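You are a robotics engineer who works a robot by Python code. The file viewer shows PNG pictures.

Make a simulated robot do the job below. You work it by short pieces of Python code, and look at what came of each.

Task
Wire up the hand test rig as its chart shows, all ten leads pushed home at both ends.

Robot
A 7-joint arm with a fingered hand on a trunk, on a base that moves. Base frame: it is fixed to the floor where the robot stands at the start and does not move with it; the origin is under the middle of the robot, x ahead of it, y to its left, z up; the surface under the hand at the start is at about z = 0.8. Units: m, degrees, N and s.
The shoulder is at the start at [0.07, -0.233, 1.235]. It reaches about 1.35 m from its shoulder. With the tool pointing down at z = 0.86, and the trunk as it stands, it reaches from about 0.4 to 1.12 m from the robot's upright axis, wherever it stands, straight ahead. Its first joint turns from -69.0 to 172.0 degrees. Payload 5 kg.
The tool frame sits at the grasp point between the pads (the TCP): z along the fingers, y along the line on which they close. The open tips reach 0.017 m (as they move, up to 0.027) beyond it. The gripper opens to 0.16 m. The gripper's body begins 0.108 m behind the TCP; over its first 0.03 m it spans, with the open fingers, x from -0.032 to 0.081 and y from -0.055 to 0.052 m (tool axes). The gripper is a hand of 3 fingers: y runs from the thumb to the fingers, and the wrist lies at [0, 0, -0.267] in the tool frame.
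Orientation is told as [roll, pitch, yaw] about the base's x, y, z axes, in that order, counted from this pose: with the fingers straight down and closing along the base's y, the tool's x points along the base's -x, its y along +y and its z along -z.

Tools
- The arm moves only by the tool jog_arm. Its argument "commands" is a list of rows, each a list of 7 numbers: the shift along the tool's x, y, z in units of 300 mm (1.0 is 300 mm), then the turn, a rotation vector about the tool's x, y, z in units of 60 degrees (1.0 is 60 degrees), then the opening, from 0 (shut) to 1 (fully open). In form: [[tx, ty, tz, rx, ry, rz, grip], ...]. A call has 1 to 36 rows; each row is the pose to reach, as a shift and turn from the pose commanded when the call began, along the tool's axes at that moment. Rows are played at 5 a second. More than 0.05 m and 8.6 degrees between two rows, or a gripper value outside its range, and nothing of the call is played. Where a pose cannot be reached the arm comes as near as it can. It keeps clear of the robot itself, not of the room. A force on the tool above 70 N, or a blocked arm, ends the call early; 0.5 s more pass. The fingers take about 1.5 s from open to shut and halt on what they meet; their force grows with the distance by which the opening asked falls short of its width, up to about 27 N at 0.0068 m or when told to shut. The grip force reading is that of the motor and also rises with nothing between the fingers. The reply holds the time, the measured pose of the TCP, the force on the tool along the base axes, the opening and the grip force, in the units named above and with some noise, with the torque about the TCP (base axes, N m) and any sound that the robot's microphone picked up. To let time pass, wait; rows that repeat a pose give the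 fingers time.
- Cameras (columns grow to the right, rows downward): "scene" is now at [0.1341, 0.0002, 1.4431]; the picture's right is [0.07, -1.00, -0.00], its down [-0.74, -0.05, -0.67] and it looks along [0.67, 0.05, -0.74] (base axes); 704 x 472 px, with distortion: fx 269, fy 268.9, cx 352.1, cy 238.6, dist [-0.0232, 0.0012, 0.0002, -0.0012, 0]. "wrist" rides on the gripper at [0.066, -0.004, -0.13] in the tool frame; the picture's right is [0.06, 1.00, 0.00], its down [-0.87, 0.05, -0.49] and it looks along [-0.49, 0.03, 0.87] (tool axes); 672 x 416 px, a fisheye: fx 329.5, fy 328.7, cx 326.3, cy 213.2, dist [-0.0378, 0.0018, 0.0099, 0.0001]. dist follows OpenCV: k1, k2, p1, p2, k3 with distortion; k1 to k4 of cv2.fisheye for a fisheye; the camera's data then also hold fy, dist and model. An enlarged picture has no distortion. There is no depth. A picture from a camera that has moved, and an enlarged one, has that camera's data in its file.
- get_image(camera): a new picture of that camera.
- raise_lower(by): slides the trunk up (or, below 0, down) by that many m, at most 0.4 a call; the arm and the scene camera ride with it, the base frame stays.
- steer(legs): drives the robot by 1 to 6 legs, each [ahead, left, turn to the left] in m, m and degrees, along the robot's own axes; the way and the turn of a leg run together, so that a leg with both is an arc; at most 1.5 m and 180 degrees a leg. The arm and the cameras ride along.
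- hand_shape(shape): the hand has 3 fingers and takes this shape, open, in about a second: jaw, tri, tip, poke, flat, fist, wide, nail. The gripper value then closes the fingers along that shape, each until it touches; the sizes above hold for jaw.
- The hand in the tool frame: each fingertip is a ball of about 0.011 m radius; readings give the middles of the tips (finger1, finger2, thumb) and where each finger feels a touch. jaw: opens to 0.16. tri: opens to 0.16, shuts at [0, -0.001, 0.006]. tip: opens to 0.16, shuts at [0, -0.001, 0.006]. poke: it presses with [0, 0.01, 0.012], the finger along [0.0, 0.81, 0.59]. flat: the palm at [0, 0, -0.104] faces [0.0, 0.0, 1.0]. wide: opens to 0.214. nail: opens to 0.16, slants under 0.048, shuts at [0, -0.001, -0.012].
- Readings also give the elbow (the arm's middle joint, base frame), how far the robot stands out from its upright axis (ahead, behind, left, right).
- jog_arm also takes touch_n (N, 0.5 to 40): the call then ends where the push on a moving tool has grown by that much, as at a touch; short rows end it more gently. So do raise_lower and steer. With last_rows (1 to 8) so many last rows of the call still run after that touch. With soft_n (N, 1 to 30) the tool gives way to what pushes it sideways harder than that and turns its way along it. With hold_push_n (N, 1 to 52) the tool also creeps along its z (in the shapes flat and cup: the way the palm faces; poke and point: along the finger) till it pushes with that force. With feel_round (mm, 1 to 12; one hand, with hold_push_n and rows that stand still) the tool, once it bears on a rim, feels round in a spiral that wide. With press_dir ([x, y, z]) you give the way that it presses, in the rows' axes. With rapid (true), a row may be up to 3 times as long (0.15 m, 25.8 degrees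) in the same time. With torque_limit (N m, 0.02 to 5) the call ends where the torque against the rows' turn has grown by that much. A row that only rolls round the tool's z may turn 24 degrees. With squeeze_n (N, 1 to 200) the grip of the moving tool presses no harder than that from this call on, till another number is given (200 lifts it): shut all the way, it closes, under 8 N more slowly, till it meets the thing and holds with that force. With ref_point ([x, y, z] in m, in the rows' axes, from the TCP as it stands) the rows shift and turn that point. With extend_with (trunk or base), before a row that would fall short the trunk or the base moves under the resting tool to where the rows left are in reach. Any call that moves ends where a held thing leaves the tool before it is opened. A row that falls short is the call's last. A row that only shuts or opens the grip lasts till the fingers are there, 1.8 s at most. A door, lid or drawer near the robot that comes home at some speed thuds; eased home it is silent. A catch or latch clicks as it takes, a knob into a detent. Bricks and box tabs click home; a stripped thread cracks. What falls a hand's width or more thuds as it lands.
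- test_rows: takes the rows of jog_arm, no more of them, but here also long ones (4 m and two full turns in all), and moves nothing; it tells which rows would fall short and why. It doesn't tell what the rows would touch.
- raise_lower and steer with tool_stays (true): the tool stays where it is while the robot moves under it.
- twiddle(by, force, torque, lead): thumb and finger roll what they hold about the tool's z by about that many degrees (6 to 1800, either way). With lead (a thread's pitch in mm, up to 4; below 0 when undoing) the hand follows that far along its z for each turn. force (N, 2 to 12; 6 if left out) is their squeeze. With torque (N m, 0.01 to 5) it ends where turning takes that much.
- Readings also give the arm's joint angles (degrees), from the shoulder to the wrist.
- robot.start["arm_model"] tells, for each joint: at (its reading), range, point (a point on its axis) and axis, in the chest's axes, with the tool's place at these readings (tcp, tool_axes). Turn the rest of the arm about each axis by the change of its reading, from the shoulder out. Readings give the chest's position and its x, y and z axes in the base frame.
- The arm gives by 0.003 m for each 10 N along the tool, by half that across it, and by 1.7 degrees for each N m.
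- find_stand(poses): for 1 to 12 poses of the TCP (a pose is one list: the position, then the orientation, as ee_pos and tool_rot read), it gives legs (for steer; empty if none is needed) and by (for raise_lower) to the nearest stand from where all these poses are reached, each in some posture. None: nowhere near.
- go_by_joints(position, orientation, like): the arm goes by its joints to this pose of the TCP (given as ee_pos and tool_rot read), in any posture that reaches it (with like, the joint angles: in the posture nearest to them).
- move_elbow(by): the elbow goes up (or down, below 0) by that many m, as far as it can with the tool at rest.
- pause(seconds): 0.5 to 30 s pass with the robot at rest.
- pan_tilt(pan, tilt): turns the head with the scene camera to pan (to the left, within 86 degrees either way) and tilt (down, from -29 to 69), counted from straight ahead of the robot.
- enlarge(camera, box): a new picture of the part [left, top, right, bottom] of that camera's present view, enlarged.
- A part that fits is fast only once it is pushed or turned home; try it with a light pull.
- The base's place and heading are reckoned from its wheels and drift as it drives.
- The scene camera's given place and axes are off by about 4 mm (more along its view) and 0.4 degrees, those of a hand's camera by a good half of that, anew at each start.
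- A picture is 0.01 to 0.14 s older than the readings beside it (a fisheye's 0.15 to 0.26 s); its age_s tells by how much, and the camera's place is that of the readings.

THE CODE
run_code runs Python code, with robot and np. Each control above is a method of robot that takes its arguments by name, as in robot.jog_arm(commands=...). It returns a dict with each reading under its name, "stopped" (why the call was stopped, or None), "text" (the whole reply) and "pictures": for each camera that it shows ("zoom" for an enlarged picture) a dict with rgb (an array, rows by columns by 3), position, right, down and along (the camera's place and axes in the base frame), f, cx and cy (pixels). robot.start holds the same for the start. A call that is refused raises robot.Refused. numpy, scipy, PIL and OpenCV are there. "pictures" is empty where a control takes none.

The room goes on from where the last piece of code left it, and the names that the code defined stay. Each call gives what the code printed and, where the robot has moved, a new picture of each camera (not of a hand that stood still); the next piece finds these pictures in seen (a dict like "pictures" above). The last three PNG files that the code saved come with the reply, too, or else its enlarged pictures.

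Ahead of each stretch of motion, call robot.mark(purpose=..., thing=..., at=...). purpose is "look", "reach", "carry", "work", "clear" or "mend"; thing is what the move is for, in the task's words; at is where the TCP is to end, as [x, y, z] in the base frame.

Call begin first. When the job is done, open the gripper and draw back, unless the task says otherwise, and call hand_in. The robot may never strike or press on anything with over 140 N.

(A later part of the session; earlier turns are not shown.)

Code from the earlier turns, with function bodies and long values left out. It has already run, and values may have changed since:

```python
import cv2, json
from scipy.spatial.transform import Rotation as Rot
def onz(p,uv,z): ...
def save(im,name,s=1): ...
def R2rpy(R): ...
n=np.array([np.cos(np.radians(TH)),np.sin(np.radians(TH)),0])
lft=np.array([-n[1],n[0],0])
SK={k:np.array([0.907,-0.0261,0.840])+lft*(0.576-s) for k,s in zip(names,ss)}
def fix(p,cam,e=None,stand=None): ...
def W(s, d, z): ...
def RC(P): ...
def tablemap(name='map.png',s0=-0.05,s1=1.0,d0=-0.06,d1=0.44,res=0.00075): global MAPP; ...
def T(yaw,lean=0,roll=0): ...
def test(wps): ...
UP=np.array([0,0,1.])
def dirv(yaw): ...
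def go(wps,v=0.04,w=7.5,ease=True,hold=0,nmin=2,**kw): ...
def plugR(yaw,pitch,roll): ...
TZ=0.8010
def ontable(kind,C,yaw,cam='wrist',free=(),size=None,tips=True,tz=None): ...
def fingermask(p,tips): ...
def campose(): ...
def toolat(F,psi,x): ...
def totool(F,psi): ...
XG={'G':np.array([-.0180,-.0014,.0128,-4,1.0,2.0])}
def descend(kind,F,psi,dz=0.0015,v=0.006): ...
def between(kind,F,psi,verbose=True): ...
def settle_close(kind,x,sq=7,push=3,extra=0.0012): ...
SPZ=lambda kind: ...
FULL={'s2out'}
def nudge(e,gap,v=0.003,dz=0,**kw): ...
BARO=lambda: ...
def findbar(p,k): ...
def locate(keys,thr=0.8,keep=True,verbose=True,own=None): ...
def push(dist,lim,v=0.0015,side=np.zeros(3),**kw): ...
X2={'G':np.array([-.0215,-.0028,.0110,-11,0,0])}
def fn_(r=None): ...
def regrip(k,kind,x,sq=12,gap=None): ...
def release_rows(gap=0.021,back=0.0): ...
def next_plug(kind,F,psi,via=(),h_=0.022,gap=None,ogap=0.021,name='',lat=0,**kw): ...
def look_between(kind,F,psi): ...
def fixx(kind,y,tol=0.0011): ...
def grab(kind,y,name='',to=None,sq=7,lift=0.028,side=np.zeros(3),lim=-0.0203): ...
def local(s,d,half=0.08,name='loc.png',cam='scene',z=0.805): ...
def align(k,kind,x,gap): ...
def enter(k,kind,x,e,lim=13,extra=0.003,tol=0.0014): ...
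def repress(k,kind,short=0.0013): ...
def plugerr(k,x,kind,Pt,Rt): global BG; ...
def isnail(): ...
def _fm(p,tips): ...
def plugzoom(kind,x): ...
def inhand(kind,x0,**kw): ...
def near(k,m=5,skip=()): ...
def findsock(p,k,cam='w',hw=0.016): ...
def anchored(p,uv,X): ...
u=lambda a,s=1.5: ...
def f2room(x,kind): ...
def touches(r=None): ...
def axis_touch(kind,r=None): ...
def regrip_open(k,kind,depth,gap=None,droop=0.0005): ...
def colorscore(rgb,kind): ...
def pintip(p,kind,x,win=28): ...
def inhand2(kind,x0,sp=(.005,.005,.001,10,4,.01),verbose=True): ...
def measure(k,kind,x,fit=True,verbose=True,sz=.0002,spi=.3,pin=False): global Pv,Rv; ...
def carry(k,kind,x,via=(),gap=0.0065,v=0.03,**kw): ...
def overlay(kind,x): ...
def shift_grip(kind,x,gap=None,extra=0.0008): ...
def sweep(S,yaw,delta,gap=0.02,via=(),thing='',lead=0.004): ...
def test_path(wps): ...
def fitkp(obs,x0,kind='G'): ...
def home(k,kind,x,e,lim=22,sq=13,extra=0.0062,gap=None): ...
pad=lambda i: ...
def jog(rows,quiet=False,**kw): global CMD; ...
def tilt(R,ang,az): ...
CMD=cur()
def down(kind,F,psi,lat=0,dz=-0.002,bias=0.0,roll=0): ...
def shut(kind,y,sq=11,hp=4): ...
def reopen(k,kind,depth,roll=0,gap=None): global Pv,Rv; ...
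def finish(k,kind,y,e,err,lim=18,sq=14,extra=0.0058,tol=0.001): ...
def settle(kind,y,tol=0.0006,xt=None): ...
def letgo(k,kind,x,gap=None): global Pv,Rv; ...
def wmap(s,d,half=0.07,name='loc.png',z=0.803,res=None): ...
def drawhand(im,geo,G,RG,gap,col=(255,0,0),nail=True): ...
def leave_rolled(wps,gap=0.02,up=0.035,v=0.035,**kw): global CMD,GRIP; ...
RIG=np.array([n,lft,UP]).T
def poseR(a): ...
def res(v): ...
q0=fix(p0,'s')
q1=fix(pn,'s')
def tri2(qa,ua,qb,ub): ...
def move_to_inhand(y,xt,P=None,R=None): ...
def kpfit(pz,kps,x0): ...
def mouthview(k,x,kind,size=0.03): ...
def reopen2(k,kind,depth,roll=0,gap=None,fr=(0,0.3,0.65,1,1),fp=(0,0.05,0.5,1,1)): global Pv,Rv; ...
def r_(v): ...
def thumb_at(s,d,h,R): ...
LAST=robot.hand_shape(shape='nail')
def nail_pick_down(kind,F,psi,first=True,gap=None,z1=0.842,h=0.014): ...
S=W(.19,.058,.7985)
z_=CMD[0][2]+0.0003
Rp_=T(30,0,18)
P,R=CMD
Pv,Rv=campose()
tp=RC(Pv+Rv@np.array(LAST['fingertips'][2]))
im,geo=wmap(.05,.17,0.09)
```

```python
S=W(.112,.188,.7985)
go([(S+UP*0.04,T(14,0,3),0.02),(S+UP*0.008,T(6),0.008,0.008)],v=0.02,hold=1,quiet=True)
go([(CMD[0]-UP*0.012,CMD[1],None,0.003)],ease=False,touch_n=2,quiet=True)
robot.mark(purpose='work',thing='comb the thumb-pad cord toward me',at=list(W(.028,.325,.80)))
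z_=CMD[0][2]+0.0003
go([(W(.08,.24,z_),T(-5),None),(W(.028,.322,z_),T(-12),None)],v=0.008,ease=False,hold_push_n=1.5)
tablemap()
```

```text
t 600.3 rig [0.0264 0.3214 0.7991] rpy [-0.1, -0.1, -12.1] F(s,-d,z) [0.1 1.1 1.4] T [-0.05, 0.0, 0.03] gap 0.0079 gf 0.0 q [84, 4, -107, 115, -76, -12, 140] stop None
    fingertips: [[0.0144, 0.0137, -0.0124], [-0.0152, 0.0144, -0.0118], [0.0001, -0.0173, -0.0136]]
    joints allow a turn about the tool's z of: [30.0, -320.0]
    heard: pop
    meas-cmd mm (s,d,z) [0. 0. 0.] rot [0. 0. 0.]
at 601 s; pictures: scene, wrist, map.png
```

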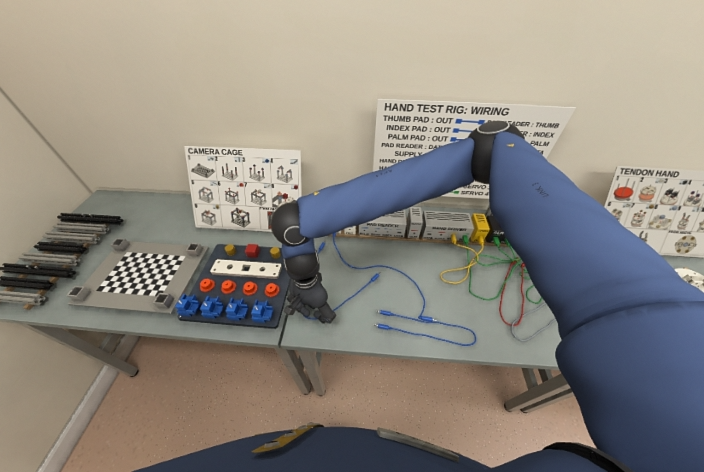

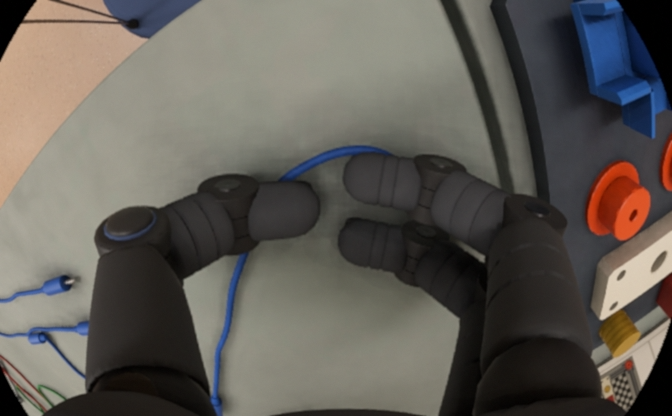

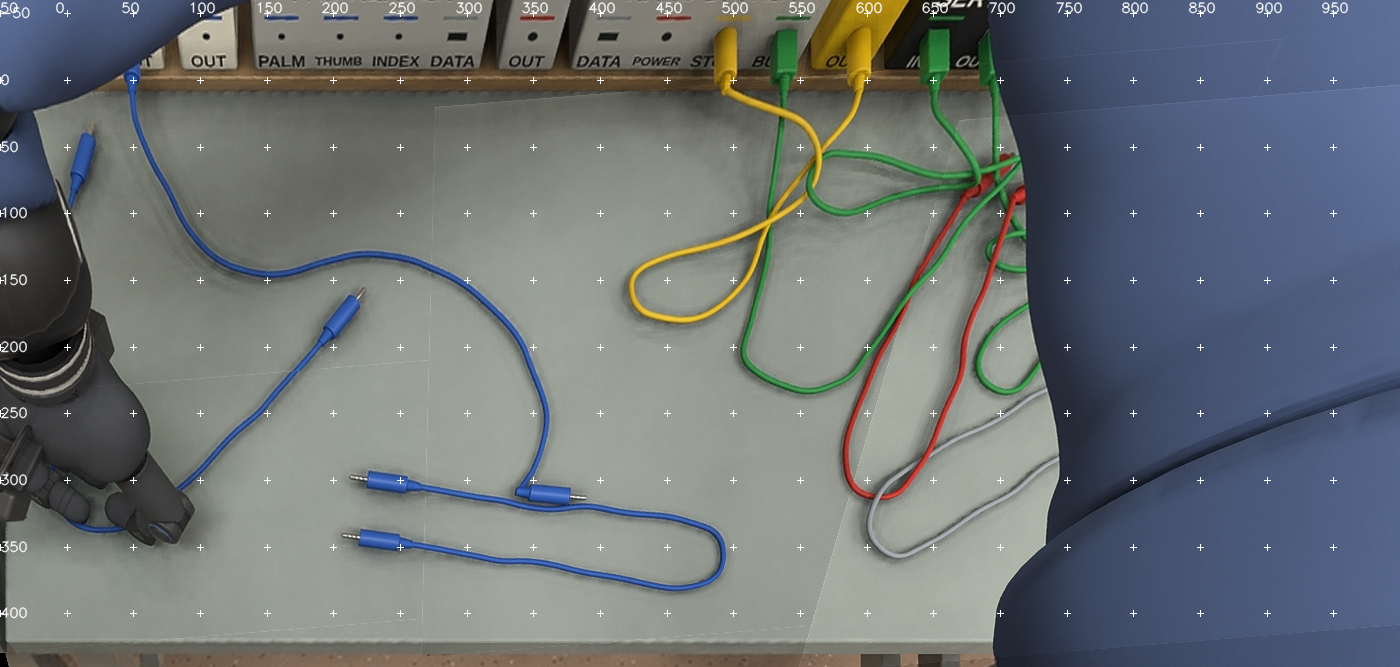

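```python
FULL.discard('thumb')
robot.mark(purpose='mend',thing='pulled-out thumb-pad plug: draw it onto free table',at=list(W(.03,.367,.80)))
z_=CMD[0][2]
go([(W(.03,.367,z_),T(-8),None)],v=0.008,ease=False,hold_push_n=1.5,touch_n=5)
P,R=CMD
go([(P+n*0.012+UP*0.012,R,None,0.008),(W(.035,.25,.85),T(0),0.015)],v=0.025)
tablemap()
```

```text
t 603.8 rig [0.0297 0.3678 0.8005] rpy [0.1, -0.3, -8.0] F(s,-d,z) [-0.4 -0.5  2.1] T [-0.05, 0.0, 0.04] gap 0.0083 gf 0.0 q [84, 3, -108, 119, -77, -14, 142] stop None
    fingertips: [[0.0152, 0.0149, -0.0117], [-0.0152, 0.0144, -0.0118], [0.0001, -0.0173, -0.0136]]
    joints allow a turn about the tool's z of: [30.0, -320.0]
    meas-cmd mm (s,d,z) [0. 0. 0.] rot [0. 0. 0.]
t 606.0 rig [0.0355 0.2472 0.8499] rpy [-0.2, 0.6, 0.0] F(s,-d,z) [ 0.4 -1.4  0.3] T [0.02, 0.01, 0.02] gap 0.0144 gf 0.1 q [95, 6, -111, 111, -69, -2, 121] stop None
    fingertips: [[0.0157, 0.0178, -0.0117], [-0.0149, 0.0175, -0.0119], [0.0008, -0.0186, -0.013]]
    joints allow a turn about the tool's z of: [50.0, -310.0]
    meas-cmd mm (s,d,z) [ 0.5 -2.8 -0.1] rot [-0.2  0.6  0. ]
at 607 s; pictures: scene, wrist, map.png
```

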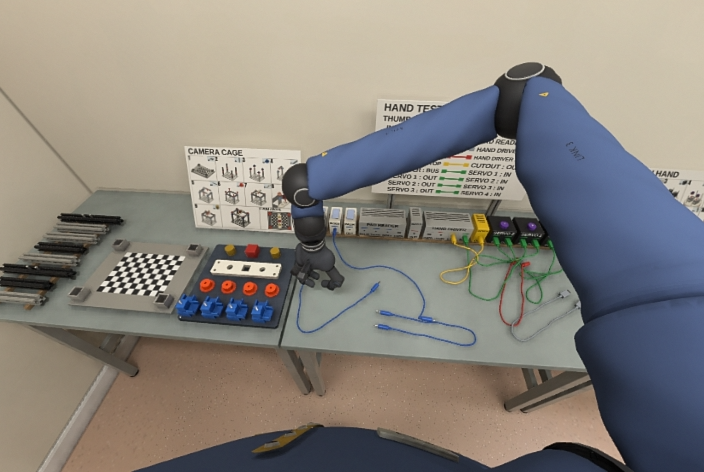

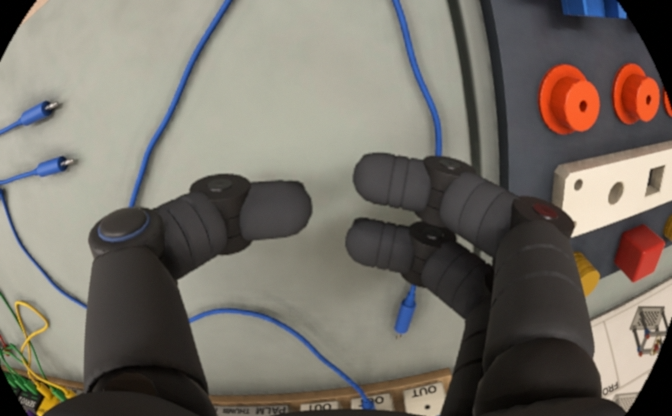

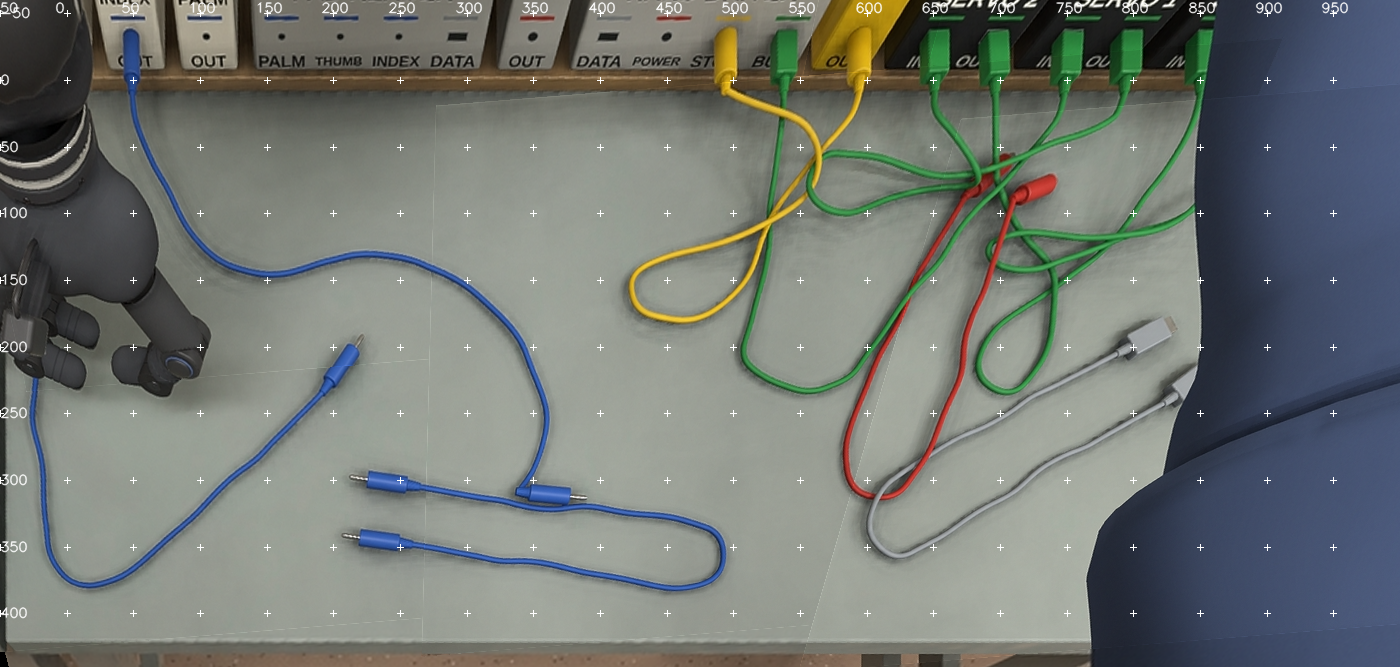

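```python
F,psi,im=ontable('B',W(-.003,.112,.807),5);save(im,'a.png')
G,RG=toolat(F,psi,XG['B']);print(RC(G),R2rpy(RG))
for t in ([.015,.056,-.02],[-.015,.056,-.02],[-.015,.08,-.061],[0,-.056,-.02]): print(RC(G+RG@np.array(t)))
q=fix(robot.get_image(camera='wrist')['pictures']['wrist'],'w')
print('table edge',RC(onz(q,np.array([480,150]),TZ)),'tray',RC(onz(q,np.array([500,150]),TZ+.008)),RC(onz(q,np.array([495,100]),TZ+.008)))
```

```text
B wrist F rig [0.0134 0.0983 0.8069] yaw 0.1 []
[0.0069 0.122  0.7998] [0.     0.     4.1059]
[-0.0511  0.1238  0.8198]
[-0.0442  0.0946  0.8198]
[-0.0676  0.0891  0.8608]
[0.0614 0.1348 0.8198]
table edge [-0.0549  0.2337  0.801 ] tray [-0.0653  0.2347  0.809 ] [-0.0643  0.2657  0.809 ]
at 608 s; pictures: a.png
```

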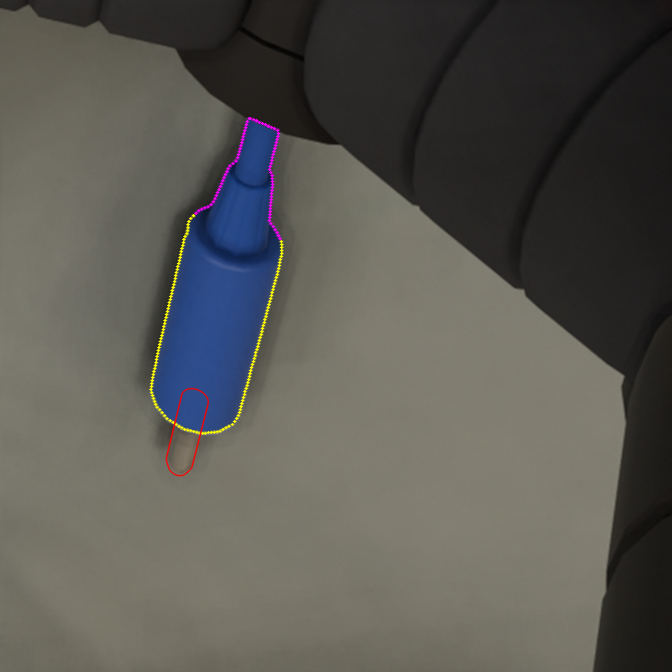

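```python
robot.mark(purpose='mend',thing='pulled-out thumb-pad plug',at=list(G))
F,psi,y,im=nail_pick_down('B',F,psi,z1=0.838)
y2=settle('B',y,xt=-0.0238)
y3,i0=shut('B',y2,sq=7,hp=3);save(np.hstack([im,i0]),'a.png')
```

```text
B wrist F rig [0.0128 0.097  0.8068] yaw -0.2 []
t 612.2 rig [0.0059 0.1194 0.7984] rpy [0.0, 0.1, 4.0] F(s,-d,z) [1.2 0.7 0.6] T [0.0, 0.0, 0.01] gap 0.0197 gf 0.1 q [92, 2, -115, 91, -66, 1, 102] stop stopped in row 4: the force on the tool changed by as much as was asked; the commanded pose now lies on the row's line, as far along as the tool got
    fingertips: [[0.0153, 0.0201, -0.0118], [-0.0143, 0.02, -0.0118], [0.0, -0.0224, -0.014]]
    touch: [[0.0154, 0.0198, -0.0022], [-0.0151, 0.0198, -0.0016], -]
    joints allow a turn about the tool's z of: [70.0, -290.0]
    stopped in row 4: the force on the tool changed by as much as was asked; the commanded pose now lies on the row's line, as far along as the tool got
    meas-cmd mm (s,d,z) [ 2.5 -1.6  0. ] rot [-0.28  0.52 -0.01]
fit F mm [-25.41  -1.16  -5.84] ypr [-4.2 -0.2 -0. ] sd [0.23 0.03 0.3  0.1  0.38 0.01] n 273 med px 0.35 {}
kinematic z -7.3
settle [-3.1 -2.2  0. ]
t 613.5 rig [0.0086 0.1183 0.7988] rpy [0.1, 0.1, 4.0] F(s,-d,z) [-0.9  1.4  4.5] T [-0.02, 0.0, 0.03] gap 0.0056 gf 5.2 q [92, 2, -115, 91, -65, 1, 102] stop None
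    mean force: [-0.51, 0.58, 3.55]
    fingertips: [[0.015, 0.0128, -0.0111], [-0.0152, 0.0138, -0.011], [-0.0005, -0.0155, -0.0128]]
    touch: [[0.0155, 0.0066, -0.0056], [-0.0144, 0.008, -0.0044], [-0.0014, -0.0101, -0.0063]]
    joints allow a turn about the tool's z of: [70.0, -290.0]
    meas-cmd mm (s,d,z) [0. 0. 0.] rot [0. 0. 0.]
fit F mm [-21.17  -1.78  -7.37] ypr [-5.1  0.2 -0. ] sd [0.24 0.06 0.3  0.21 0.89 0.01] n 101 med px 0.38 {}
at 614 s; pictures: scene, wrist, a.png
```

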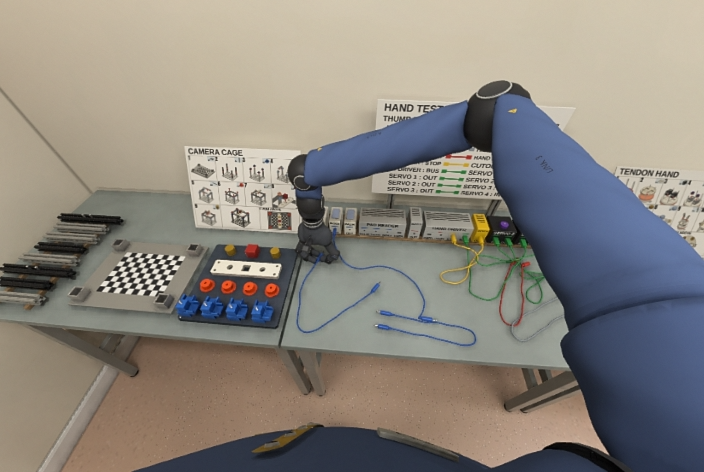

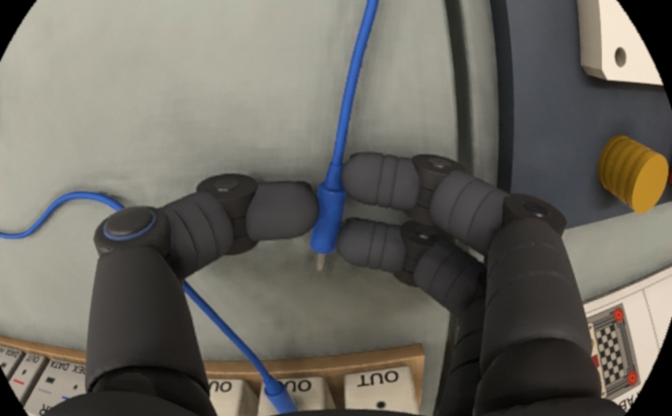

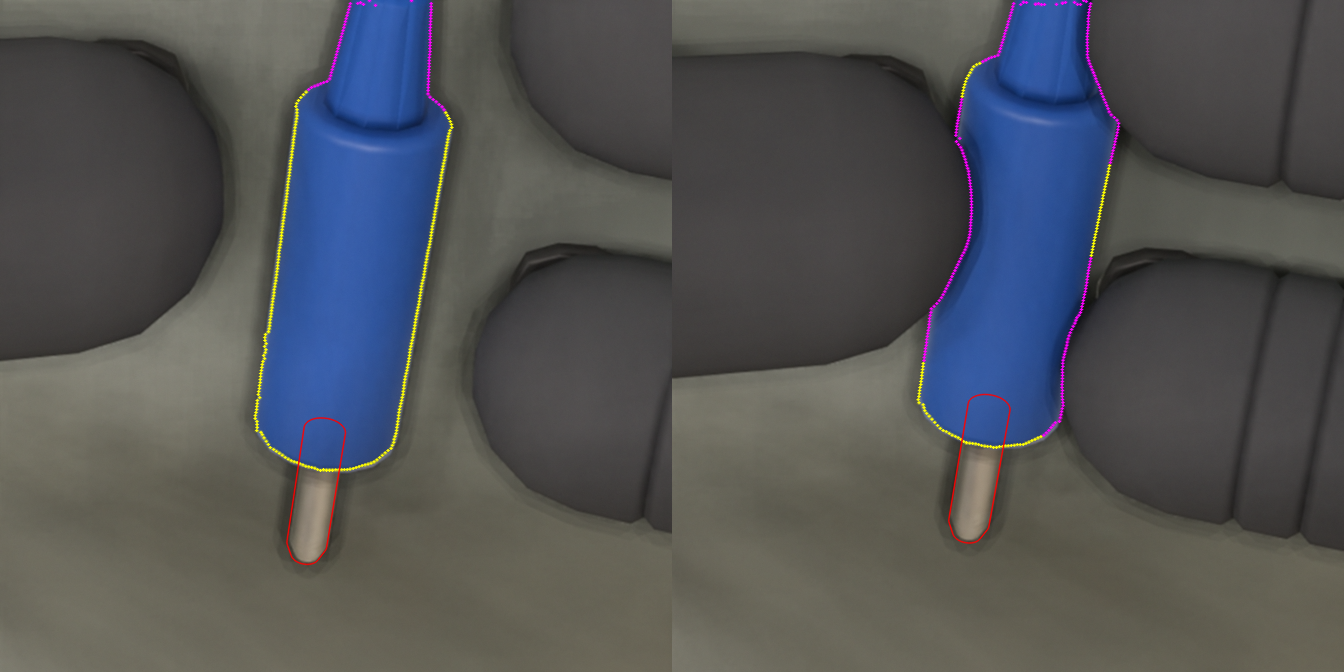

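```python
q=fix(robot.get_image(camera='wrist')['pictures']['wrist'],'w');print('card',RC(onz(q,np.array([585,295]),TZ)),RC(onz(q,np.array([665,275]),TZ)))
k='thumb';robot.mark(purpose='mend',thing='blue plug back to THUMB PAD OUT',at=list(SK[k]-n*0.045))
P0,R_=CMD
go([(P0+UP*0.006,R_,None,0.002),(P0+UP*0.024+n*0.006,T(6,0,-2),None,0.007)],ease=False,hold=1,quiet=True)
x,i1=inhand('B',y3,sp=[.003,.003,.0008,5,1.5,.01]);x[5]=13
if not LAST['stopped']:
    x,e,im=carry(k,'B',x,v=0.018,gap=0.0055,pin=True,sz=.0006)
    if im is not None: save(im,'a.png')
```

```text
card [-0.1622  0.0119  0.801 ] [-0.2875 -0.0076  0.801 ]
fit F mm [-21.31  -1.83  -7.38] ypr [-4.4  0.2 -0. ] sd [0.32 0.05 0.37 0.27 1.3  0.01] n 91 med px 0.26 {}
t 618.0 rig [0.0001 0.0427 0.8309] rpy [-13.0, 0.4, 21.4] F(s,-d,z) [ 0.2 -0.7  0.2] T [-0.01, -0.02, 0.02] gap 0.0055 gf 7.1 q [96, -10, -121, 73, -74, 13, 78] stop None
    fingertips: [[0.0153, 0.0119, -0.0121], [-0.0156, 0.0125, -0.0111], [0.0003, -0.0145, -0.0136]]
    touch: [[0.0159, 0.0035, -0.0094], [-0.0149, 0.0035, -0.0103], [-0.0012, -0.0059, -0.0105]]
    joints allow a turn about the tool's z of: [100.0, -260.0]
    meas-cmd mm (s,d,z) [-1.3 -0.2 -0.9] rot [ 0.04 -0.39 -0.21]
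  seen thumb bar:thumb rpalm bar:rpalm rthumb bar:rthumb rindex bar:rindex | shift [ 2.3 -2.2  0.3] res 0.9
pin [304. 541.] pred [303. 548.] q 2.41
fit F mm [-21.18  -1.87  -7.15] ypr [-4.4  2.8 13. ] sd [0.29 0.04 0.38 0.15 0.44 0.01] n 98 med px 0.27 {}
nose tip off socket (s,gap,z) mm [ 1.75  4.05 -1.23] plug ypr [-0.7  2.   0. ] | body gap if level with socket 18.58
at 618 s; pictures: scene, wrist, a.png
```

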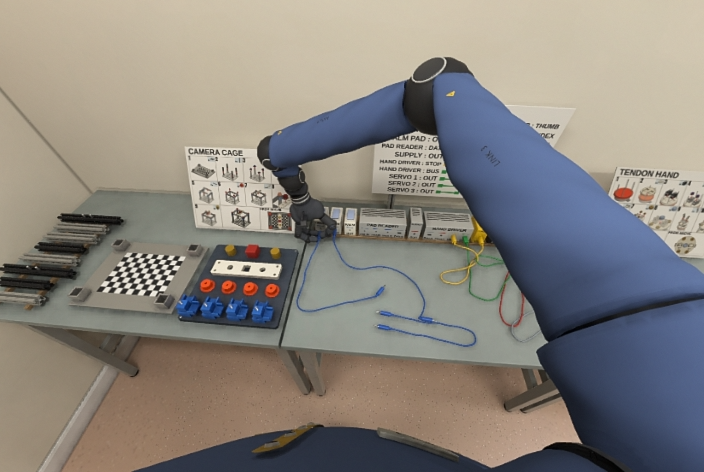

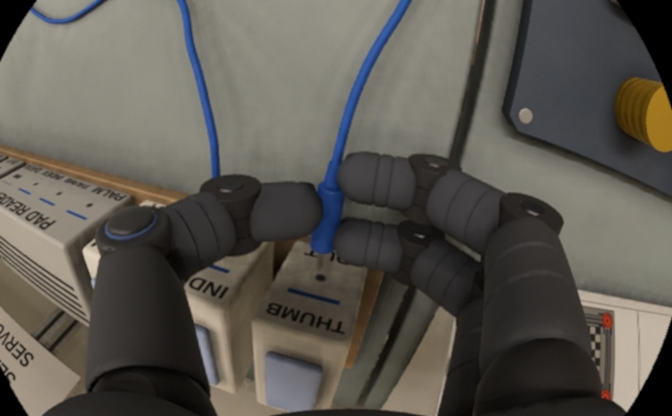

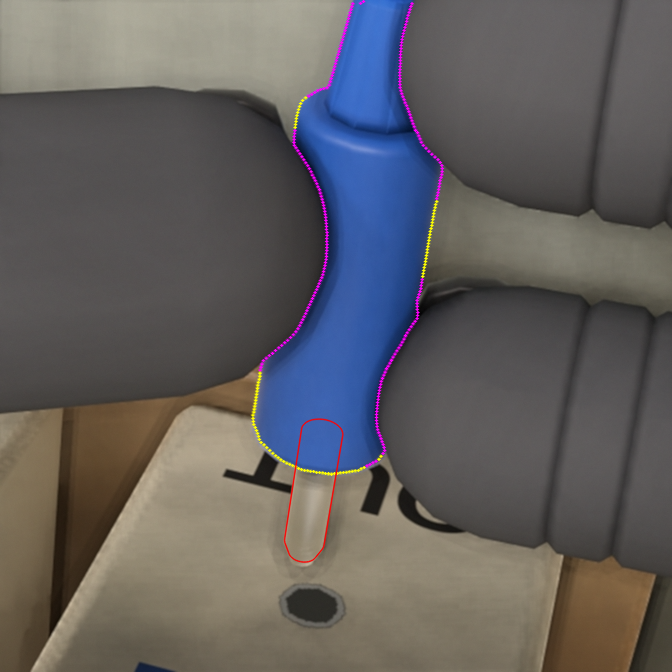

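```python
cs=[]
for nm,a,b in (('BR',(286,343),(451,1051)),('TR',(243,202),(448,924)),('BL',(81,376),(288,1046))):
    X_=tri2(q0,np.array(a)/1.5,q1,(np.array(b)-[0,708])/1.5);cs.append(X_);print(nm,RC(X_))
print('BR on table',RC(onz(q1,np.array([451,1051-708])/1.5,TZ)))
Rt=RIG@plugR(-6.5,0,14).T;Pt=SK['thumb']-Rt@X2['B'][:3]
for t in ([-.015,.045,-.02],[-.015,.066,-.061],[-.015,.03,-.11]): print(RC(Pt+Rt@np.array(t)))
```

```text
BR [-0.0731 -0.0025  0.8026]
TR [-0.0746 -0.1582  1.059 ]
BL [-0.4818  0.0137  0.8108]
BR on table [-0.0733 -0.005   0.801 ]
[-0.0467  0.0165  0.8352]
[-0.0769  0.0189  0.87  ]
[-0.0541  0.0148  0.9262]
at 618 s; pictures: none, as the robot has not moved
```

```python
robot.mark(purpose='work',thing='blue plug into THUMB PAD OUT',at=list(SK[k]-n*0.027))
x[4]=1.0;P,R=CMD;P1=P+lft*0.00175+UP*0.0009+n*0.0022
go([(P1,R,None,0.0015),(P1+n*0.0125,R,None,0.002)],ease=False,touch_n=5.5,squeeze_n=8)
x,e,im=measure(k,'B',x,sz=.0006,spi=2);save(im,'a.png')
```

```text
t 620.5 rig [-0.0027  0.0322  0.8325] rpy [-12.9, 0.2, 21.4] F(s,-d,z) [ 1.3 -1.5  0.7] T [0.0, 0.01, -0.01] gap 0.005 gf 7.7 q [96, -10, -122, 71, -74, 13, 77] stop stopped in row 9: the force on the tool changed by as much as was asked; the commanded pose now lies on the row's line, as far along as the tool got
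    fingertips: [[0.0148, 0.0108, -0.0119], [-0.0144, 0.0113, -0.0131], [0.0003, -0.0145, -0.0136]]
    touch: [[0.0125, 0.0042, -0.0045], [-0.0133, 0.0021, -0.0068], [-0.0046, -0.0055, -0.0065]]
    joints allow a turn about the tool's z of: [100.0, -260.0]
    stopped in row 9: the force on the tool changed by as much as was asked; the commanded pose now lies on the row's line, as far along as the tool got
    meas-cmd mm (s,d,z) [-2.5  0.1 -0.1] rot [ 0.21 -0.54 -0.21]
  seen bar:thumb rpalm bar:rpalm rthumb bar:rthumb rindex bar:rindex | shift [ 3.2 -3.2 -0.5] res 1.1
fit F mm [-19.61  -2.68  -6.71] ypr [-5.7 -0.9 13. ] sd [0.36 0.09 0.42 0.33 1.56 0.01] n 89 med px 0.66 {}
nose tip off socket (s,gap,z) mm [ 0.18 -4.09 -0.05] plug ypr [-1.2 -1.8  0. ] | body gap if level with socket 10.24
at 620 s; pictures: scene, wrist, a.png
```

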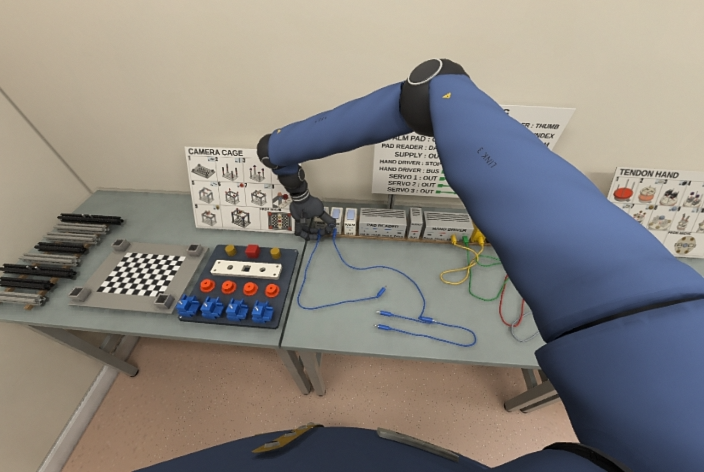

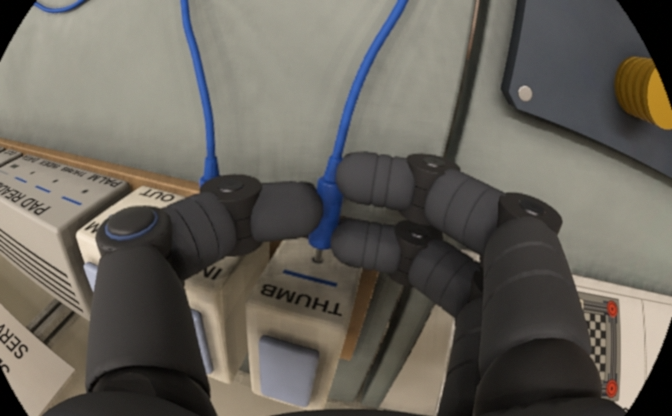

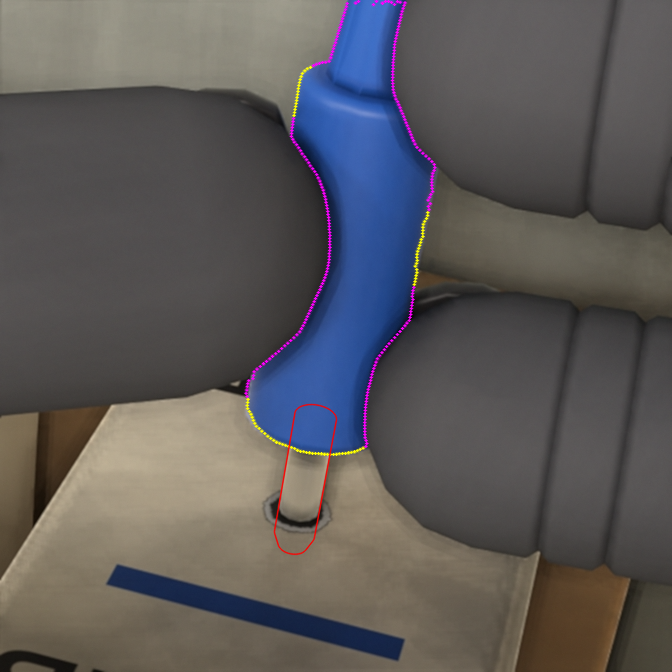

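```python
push(0.0068,7,v=0.0017,side=-lft*0.0007-UP*0.0005)
x,e,im=measure(k,'B',x,sz=.0006,spi=2);save(im,'a.png')
```

```text
t 621.9 rig [-0.0024  0.0321  0.8318] rpy [-12.9, 0.2, 21.4] F(s,-d,z) [-0.3  1.7  1.5] T [-0.01, -0.03, 0.04] gap 0.0035 gf 8.1 q [96, -10, -121, 71, -74, 13, 76] stop stopped in row 4: the force on the tool changed by as much as was asked; the commanded pose now lies on the row's line, as far along as the tool got
    fingertips: [[0.0148, 0.0108, -0.0119], [-0.0149, 0.0115, -0.0118], [0.0003, -0.0145, -0.0136]]
    touch: [[0.0131, 0.0043, -0.0033], [-0.0146, 0.0046, -0.0075], [-0.0057, -0.0062, -0.0047]]
    joints allow a turn about the tool's z of: [100.0, -260.0]
    stopped in row 4: the force on the tool changed by as much as was asked; the commanded pose now lies on the row's line, as far along as the tool got
    meas-cmd mm (s,d,z) [-2.2 -0.2 -0.8] rot [ 0.21 -0.54 -0.21]
  seen bar:thumb rpalm bar:rpalm rthumb bar:rthumb rindex bar:rindex | shift [ 1.9 -3.   0.7] res 0.9
fit F mm [-19.91  -2.53  -6.38] ypr [-5.5 -2.7 13. ] sd [0.34 0.08 0.41 0.26 1.56 0.01] n 89 med px 0.60 {}
nose tip off socket (s,gap,z) mm [ 0.01 -5.66  0.29] plug ypr [-0.6 -3.6  0. ] | body gap if level with socket 8.73
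at 622 s; pictures: scene, wrist, a.png
```

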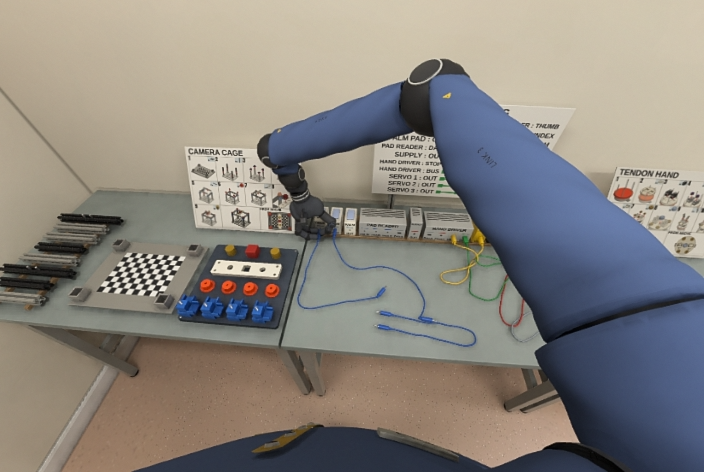

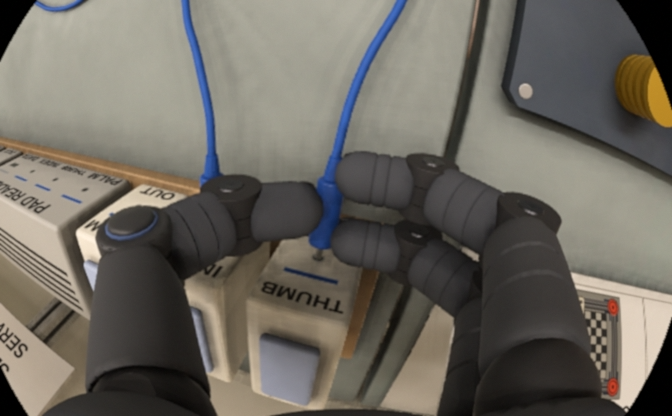

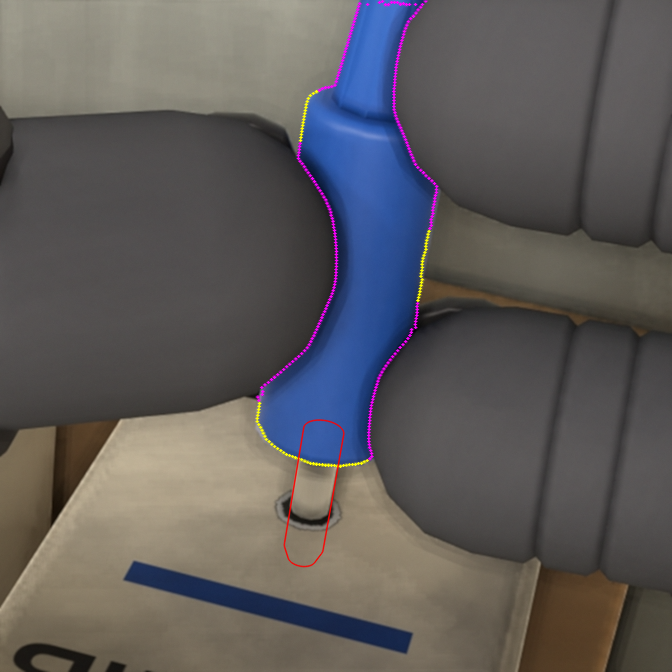

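```python
P,R=CMD;M=P+(SK[k]+n*0.001-Pv);Q=Rot.from_rotvec(lft*np.radians(4.0)).as_matrix();print((Q@n)[2])
P1=M+Q@(P-M)+n*0.001;R1=Q@R
go([(P1,R1,None,0.001),(P1+n*0.0052,R1,None,0.0017)],w=2.5,ease=False,touch_n=7)
x,e,im=measure(k,'B',x,sz=.0006,spi=2);save(im,'a.png')
```

```text
-0.06975647374412529
t 623.8 rig [-0.0029  0.0296  0.835 ] rpy [-12.9, 4.5, 21.5] F(s,-d,z) [ 0.4 -0.8  1.2] T [0.0, -0.05, -0.01] gap 0.0035 gf 8.2 q [95, -11, -122, 66, -76, 18, 72] stop stopped in row 6: the force on the tool changed by as much as was asked; the commanded pose now lies on the row's line, as far along as the tool got
    fingertips: [[0.0148, 0.0108, -0.0119], [-0.0149, 0.0115, -0.0118], [-0.0003, -0.0147, -0.0132]]
    touch: [[0.0102, 0.0039, -0.0031], [-0.0155, 0.003, -0.0083], [-0.0043, -0.0056, -0.0048]]
    joints allow a turn about the tool's z of: [100.0, -260.0]
    stopped in row 6: the force on the tool changed by as much as was asked; the commanded pose now lies on the row's line, as far along as the tool got
    meas-cmd mm (s,d,z) [-2.8  0.1  0.8] rot [-0.19 -0.36 -0.1 ]
  seen bar:thumb rpalm bar:rpalm rthumb bar:rthumb rindex bar:rindex | shift [ 1.6 -2.4 -0.1] res 0.9
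fit F mm [-20.2  -2.3  -6.1] ypr [-5.  -4.7 13. ] sd [0.32 0.07 0.39 0.26 1.59 0.01] n 86 med px 0.58 {}
nose tip off socket (s,gap,z) mm [-0.01 -8.25  0.08] plug ypr [ 0.4 -1.3 -0.2] | body gap if level with socket 5.89
at 624 s; pictures: scene, wrist, a.png
```

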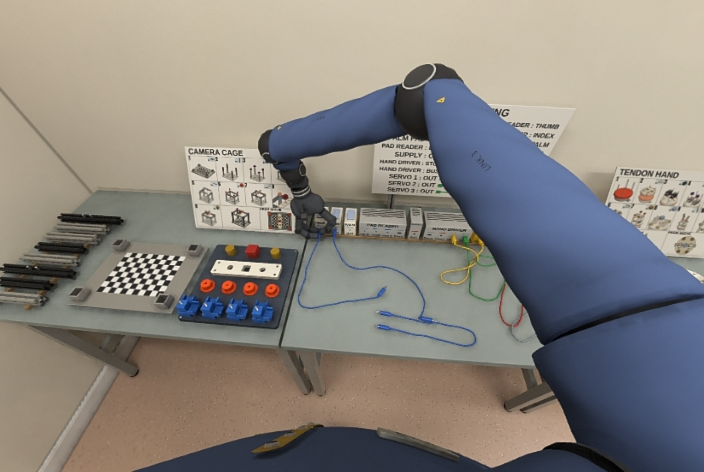

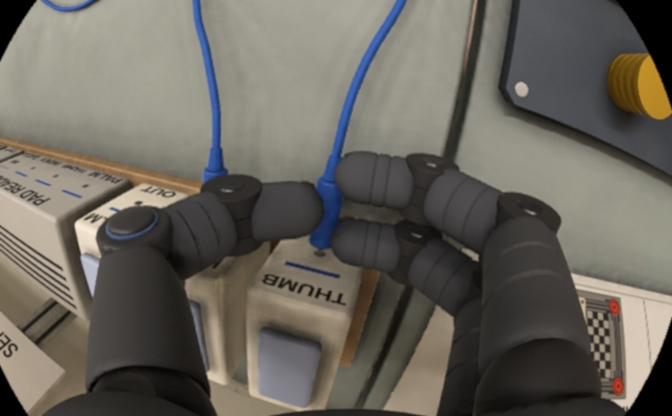

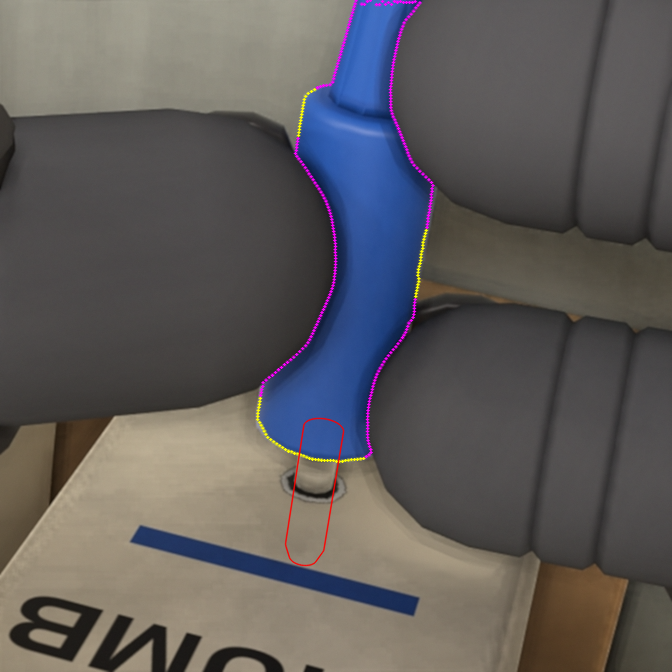

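```python
y,e,err,im=reopen2(k,'B',0.0082,roll=15,fr=(0,0,0.5,1,1),fp=(0,0,0.5,1,1));print(err)
if np.abs(err).max()<0.003 and e[1]<-0.005:
    x,e,im2=finish(k,'B',y,e,err,lim=17.5,sq=14,extra=0.0042);save(np.hstack([im,im2]),'a.png')
else: save(im,'a.png')
```

```text
t 626.3 rig [0.0001 0.0362 0.8268] rpy [-14.6, 2.1, 23.8] F(s,-d,z) [-0.4  0.8 -0.6] T [0.01, -0.04, -0.05] gap 0.0145 gf 0.0 q [96, -12, -122, 69, -75, 15, 73] stop None
    fingertips: [[0.0141, 0.0176, -0.0121], [-0.0154, 0.0181, -0.0123], [-0.0001, -0.0202, -0.0136]]
    joints allow a turn about the tool's z of: [100.0, -260.0]
    meas-cmd mm (s,d,z) [-2.3  0.7 -1.2] rot [-0.02  0.07  0.1 ]
  seen bar:thumb rpalm bar:rpalm rthumb bar:rthumb rindex bar:rindex | shift [ 1.2 -2.   0.3] res 0.9
fit F mm [-25.64  -4.33 -12.5 ] ypr [-7.2 -0.5 15. ] sd [0.24 0.04 0.29 0.16 0.91 0.01] n 253 med px 0.89 {}
nose tip off socket (s,gap,z) mm [-0.03 -7.79  0.18] plug ypr [-0.4 -0.3  0.3] | body gap if level with socket 6.13
front on the true axis [-25.6  -4.4 -12.5] wanted [-26.2  -2.8 -12.2]
[ 0.0006 -0.0016 -0.0003]
t 627.9 rig [0.0012 0.0349 0.826 ] rpy [-14.6, 2.1, 23.8] F(s,-d,z) [-0.2 -0.4 -0.1] T [-0.04, 0.01, 0.0] gap 0.0064 gf 13.5 q [96, -11, -122, 69, -75, 14, 73] stop None
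    mean force: [-0.52, -0.27, 0.07]
    fingertips: [[0.0143, 0.013, -0.0119], [-0.0141, 0.013, -0.0118], [0.0007, -0.0149, -0.014]]
    touch: [[0.0129, 0.0043, -0.0132], [-0.0142, 0.005, -0.0132], [-0.0008, -0.0051, -0.0125]]
    joints allow a turn about the tool's z of: [100.0, -260.0]
    meas-cmd mm (s,d,z) [-2.8 -0.3 -2.4] rot [-0.02  0.07  0.1 ]
t 629.5 rig [0.0006 0.0292 0.8277] rpy [-14.6, 2.1, 23.8] F(s,-d,z) [ 0.9 -8.1 -1. ] T [0.02, -0.1, 0.01] gap 0.0062 gf 14.2 q [95, -12, -123, 68, -75, 15, 72] stop None
    fingertips: [[0.0143, 0.013, -0.0119], [-0.0141, 0.013, -0.0118], [0.0007, -0.0149, -0.014]]
    touch: [[0.0138, 0.0045, -0.0125], [-0.0144, 0.0053, -0.013], [-0.0006, -0.0052, -0.0126]]
    joints allow a turn about the tool's z of: [100.0, -260.0]
    heard: snap
    meas-cmd mm (s,d,z) [-3.3  4.4 -0.7] rot [-0.02  0.07  0.1 ]
  seen bar:thumb palm rpalm bar:rpalm rthumb bar:rthumb rindex bar:rindex | shift [ 3.6 -2.6 -0.8] res 1.1
fit F mm [-26.17  -1.98 -12.55] ypr [-6.2  0.3 15. ] sd [0.31 0.04 0.35 0.2  0.86 0.01] n 124 med px 0.33 {}
nose tip off socket (s,gap,z) mm [  0.04 -14.06  -0.01] plug ypr [0.4 0.9 0.3] | body gap if level with socket -0.22
at 630 s; pictures: scene, wrist, a.png
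```

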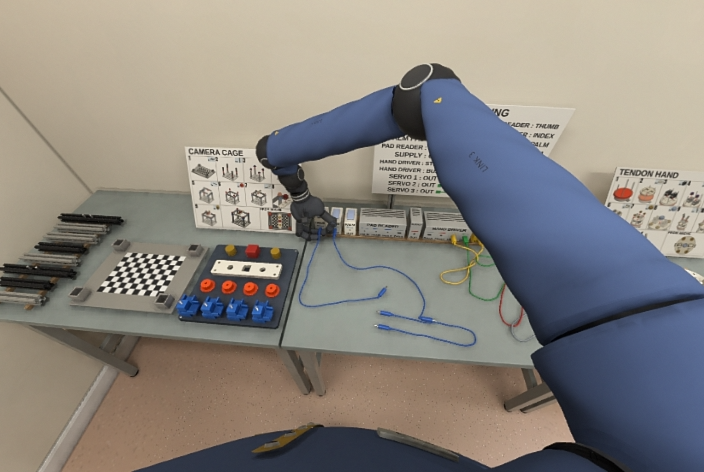

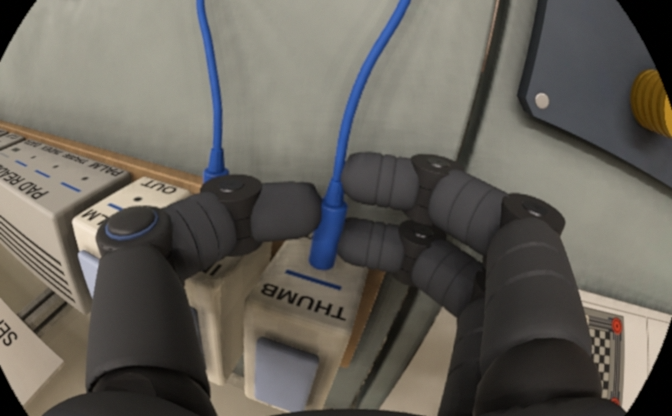

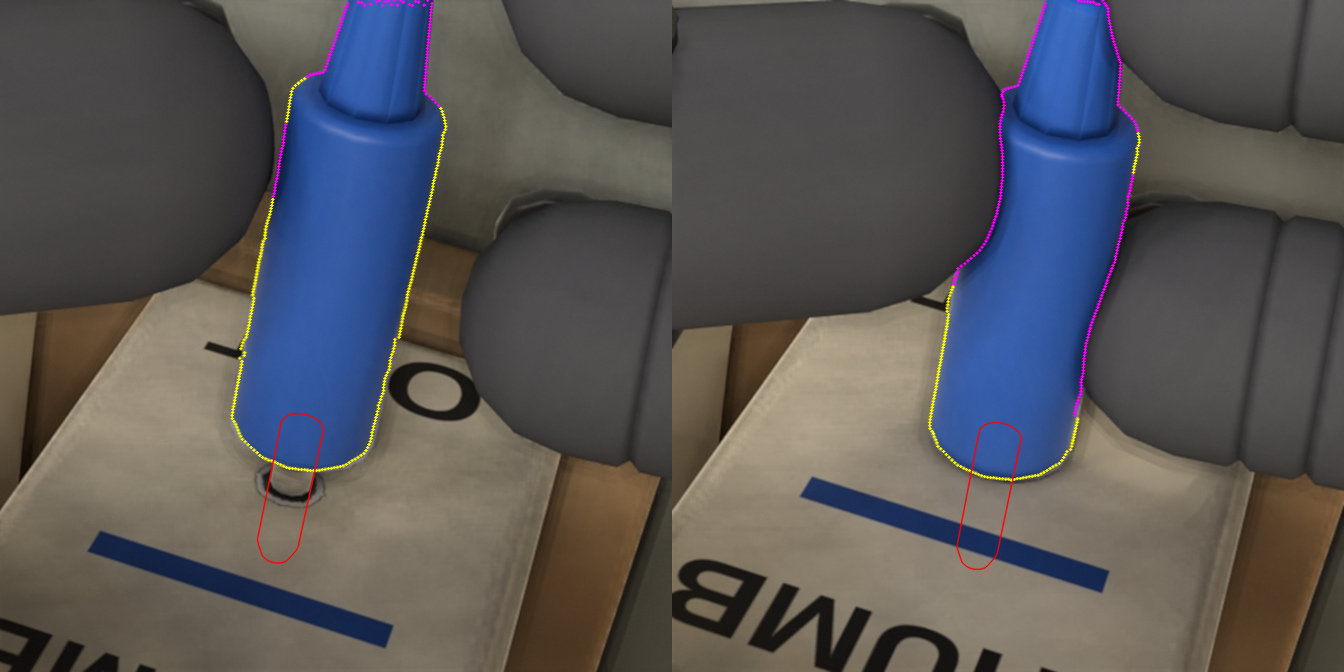

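```python
FULL.add('thumb')
XG['Gy']=np.array([-.0252,-.001,-.0059,-6,0,0]);X2['Gy']=np.array([-.0262,-.003,-.0105,-7.5,0,0])
F=W(.856,.217,TZ+.00435);psi=-35
G,RG=toolat(F,psi,XG['Gy']);robot.mark(purpose='reach',thing='grey plug for HAND DRIVER DATA',at=list(G))
S=G-dirv(psi)*0.045+UP*0.045
print(test([(W(.2,.15,.9),T(10)),(W(.5,.25,.9),T(-10)),(S,RG),(G,RG)]))
leave_rolled([(W(.08,.10,.885),T(18,0,-5),0.02),(W(.5,.25,.89),T(-8),0.025),(S,RG,0.025)],gap=0.0165,v=0.046)
tablemap()
```

```text
every row is in reach
fingertips at the last pose, as now bent (base frame): [[0.755, -0.33, 0.811], [0.781, -0.345, 0.811], [0.754, -0.362, 0.813]]
t 636.6 rig [0.7996 0.2633 0.8446] rpy [0.0, -0.1, -28.9] F(s,-d,z) [-0.   0.5  0.2] T [-0.01, 0.03, 0.03] gap 0.0236 gf 0.1 q [104, 83, -123, 111, -72, -6, 74] stop None
    fingertips: [[0.0155, 0.0216, -0.0117], [-0.0145, 0.0217, -0.0108], [-0.0002, -0.0242, -0.0127]]
    joints allow a turn about the tool's z of: [100.0, -240.0]
    meas-cmd mm (s,d,z) [-1.9  2.1  0.1] rot [-0.05 -0.09  0.1 ]
at 637 s; pictures: scene, wrist, map.png
```

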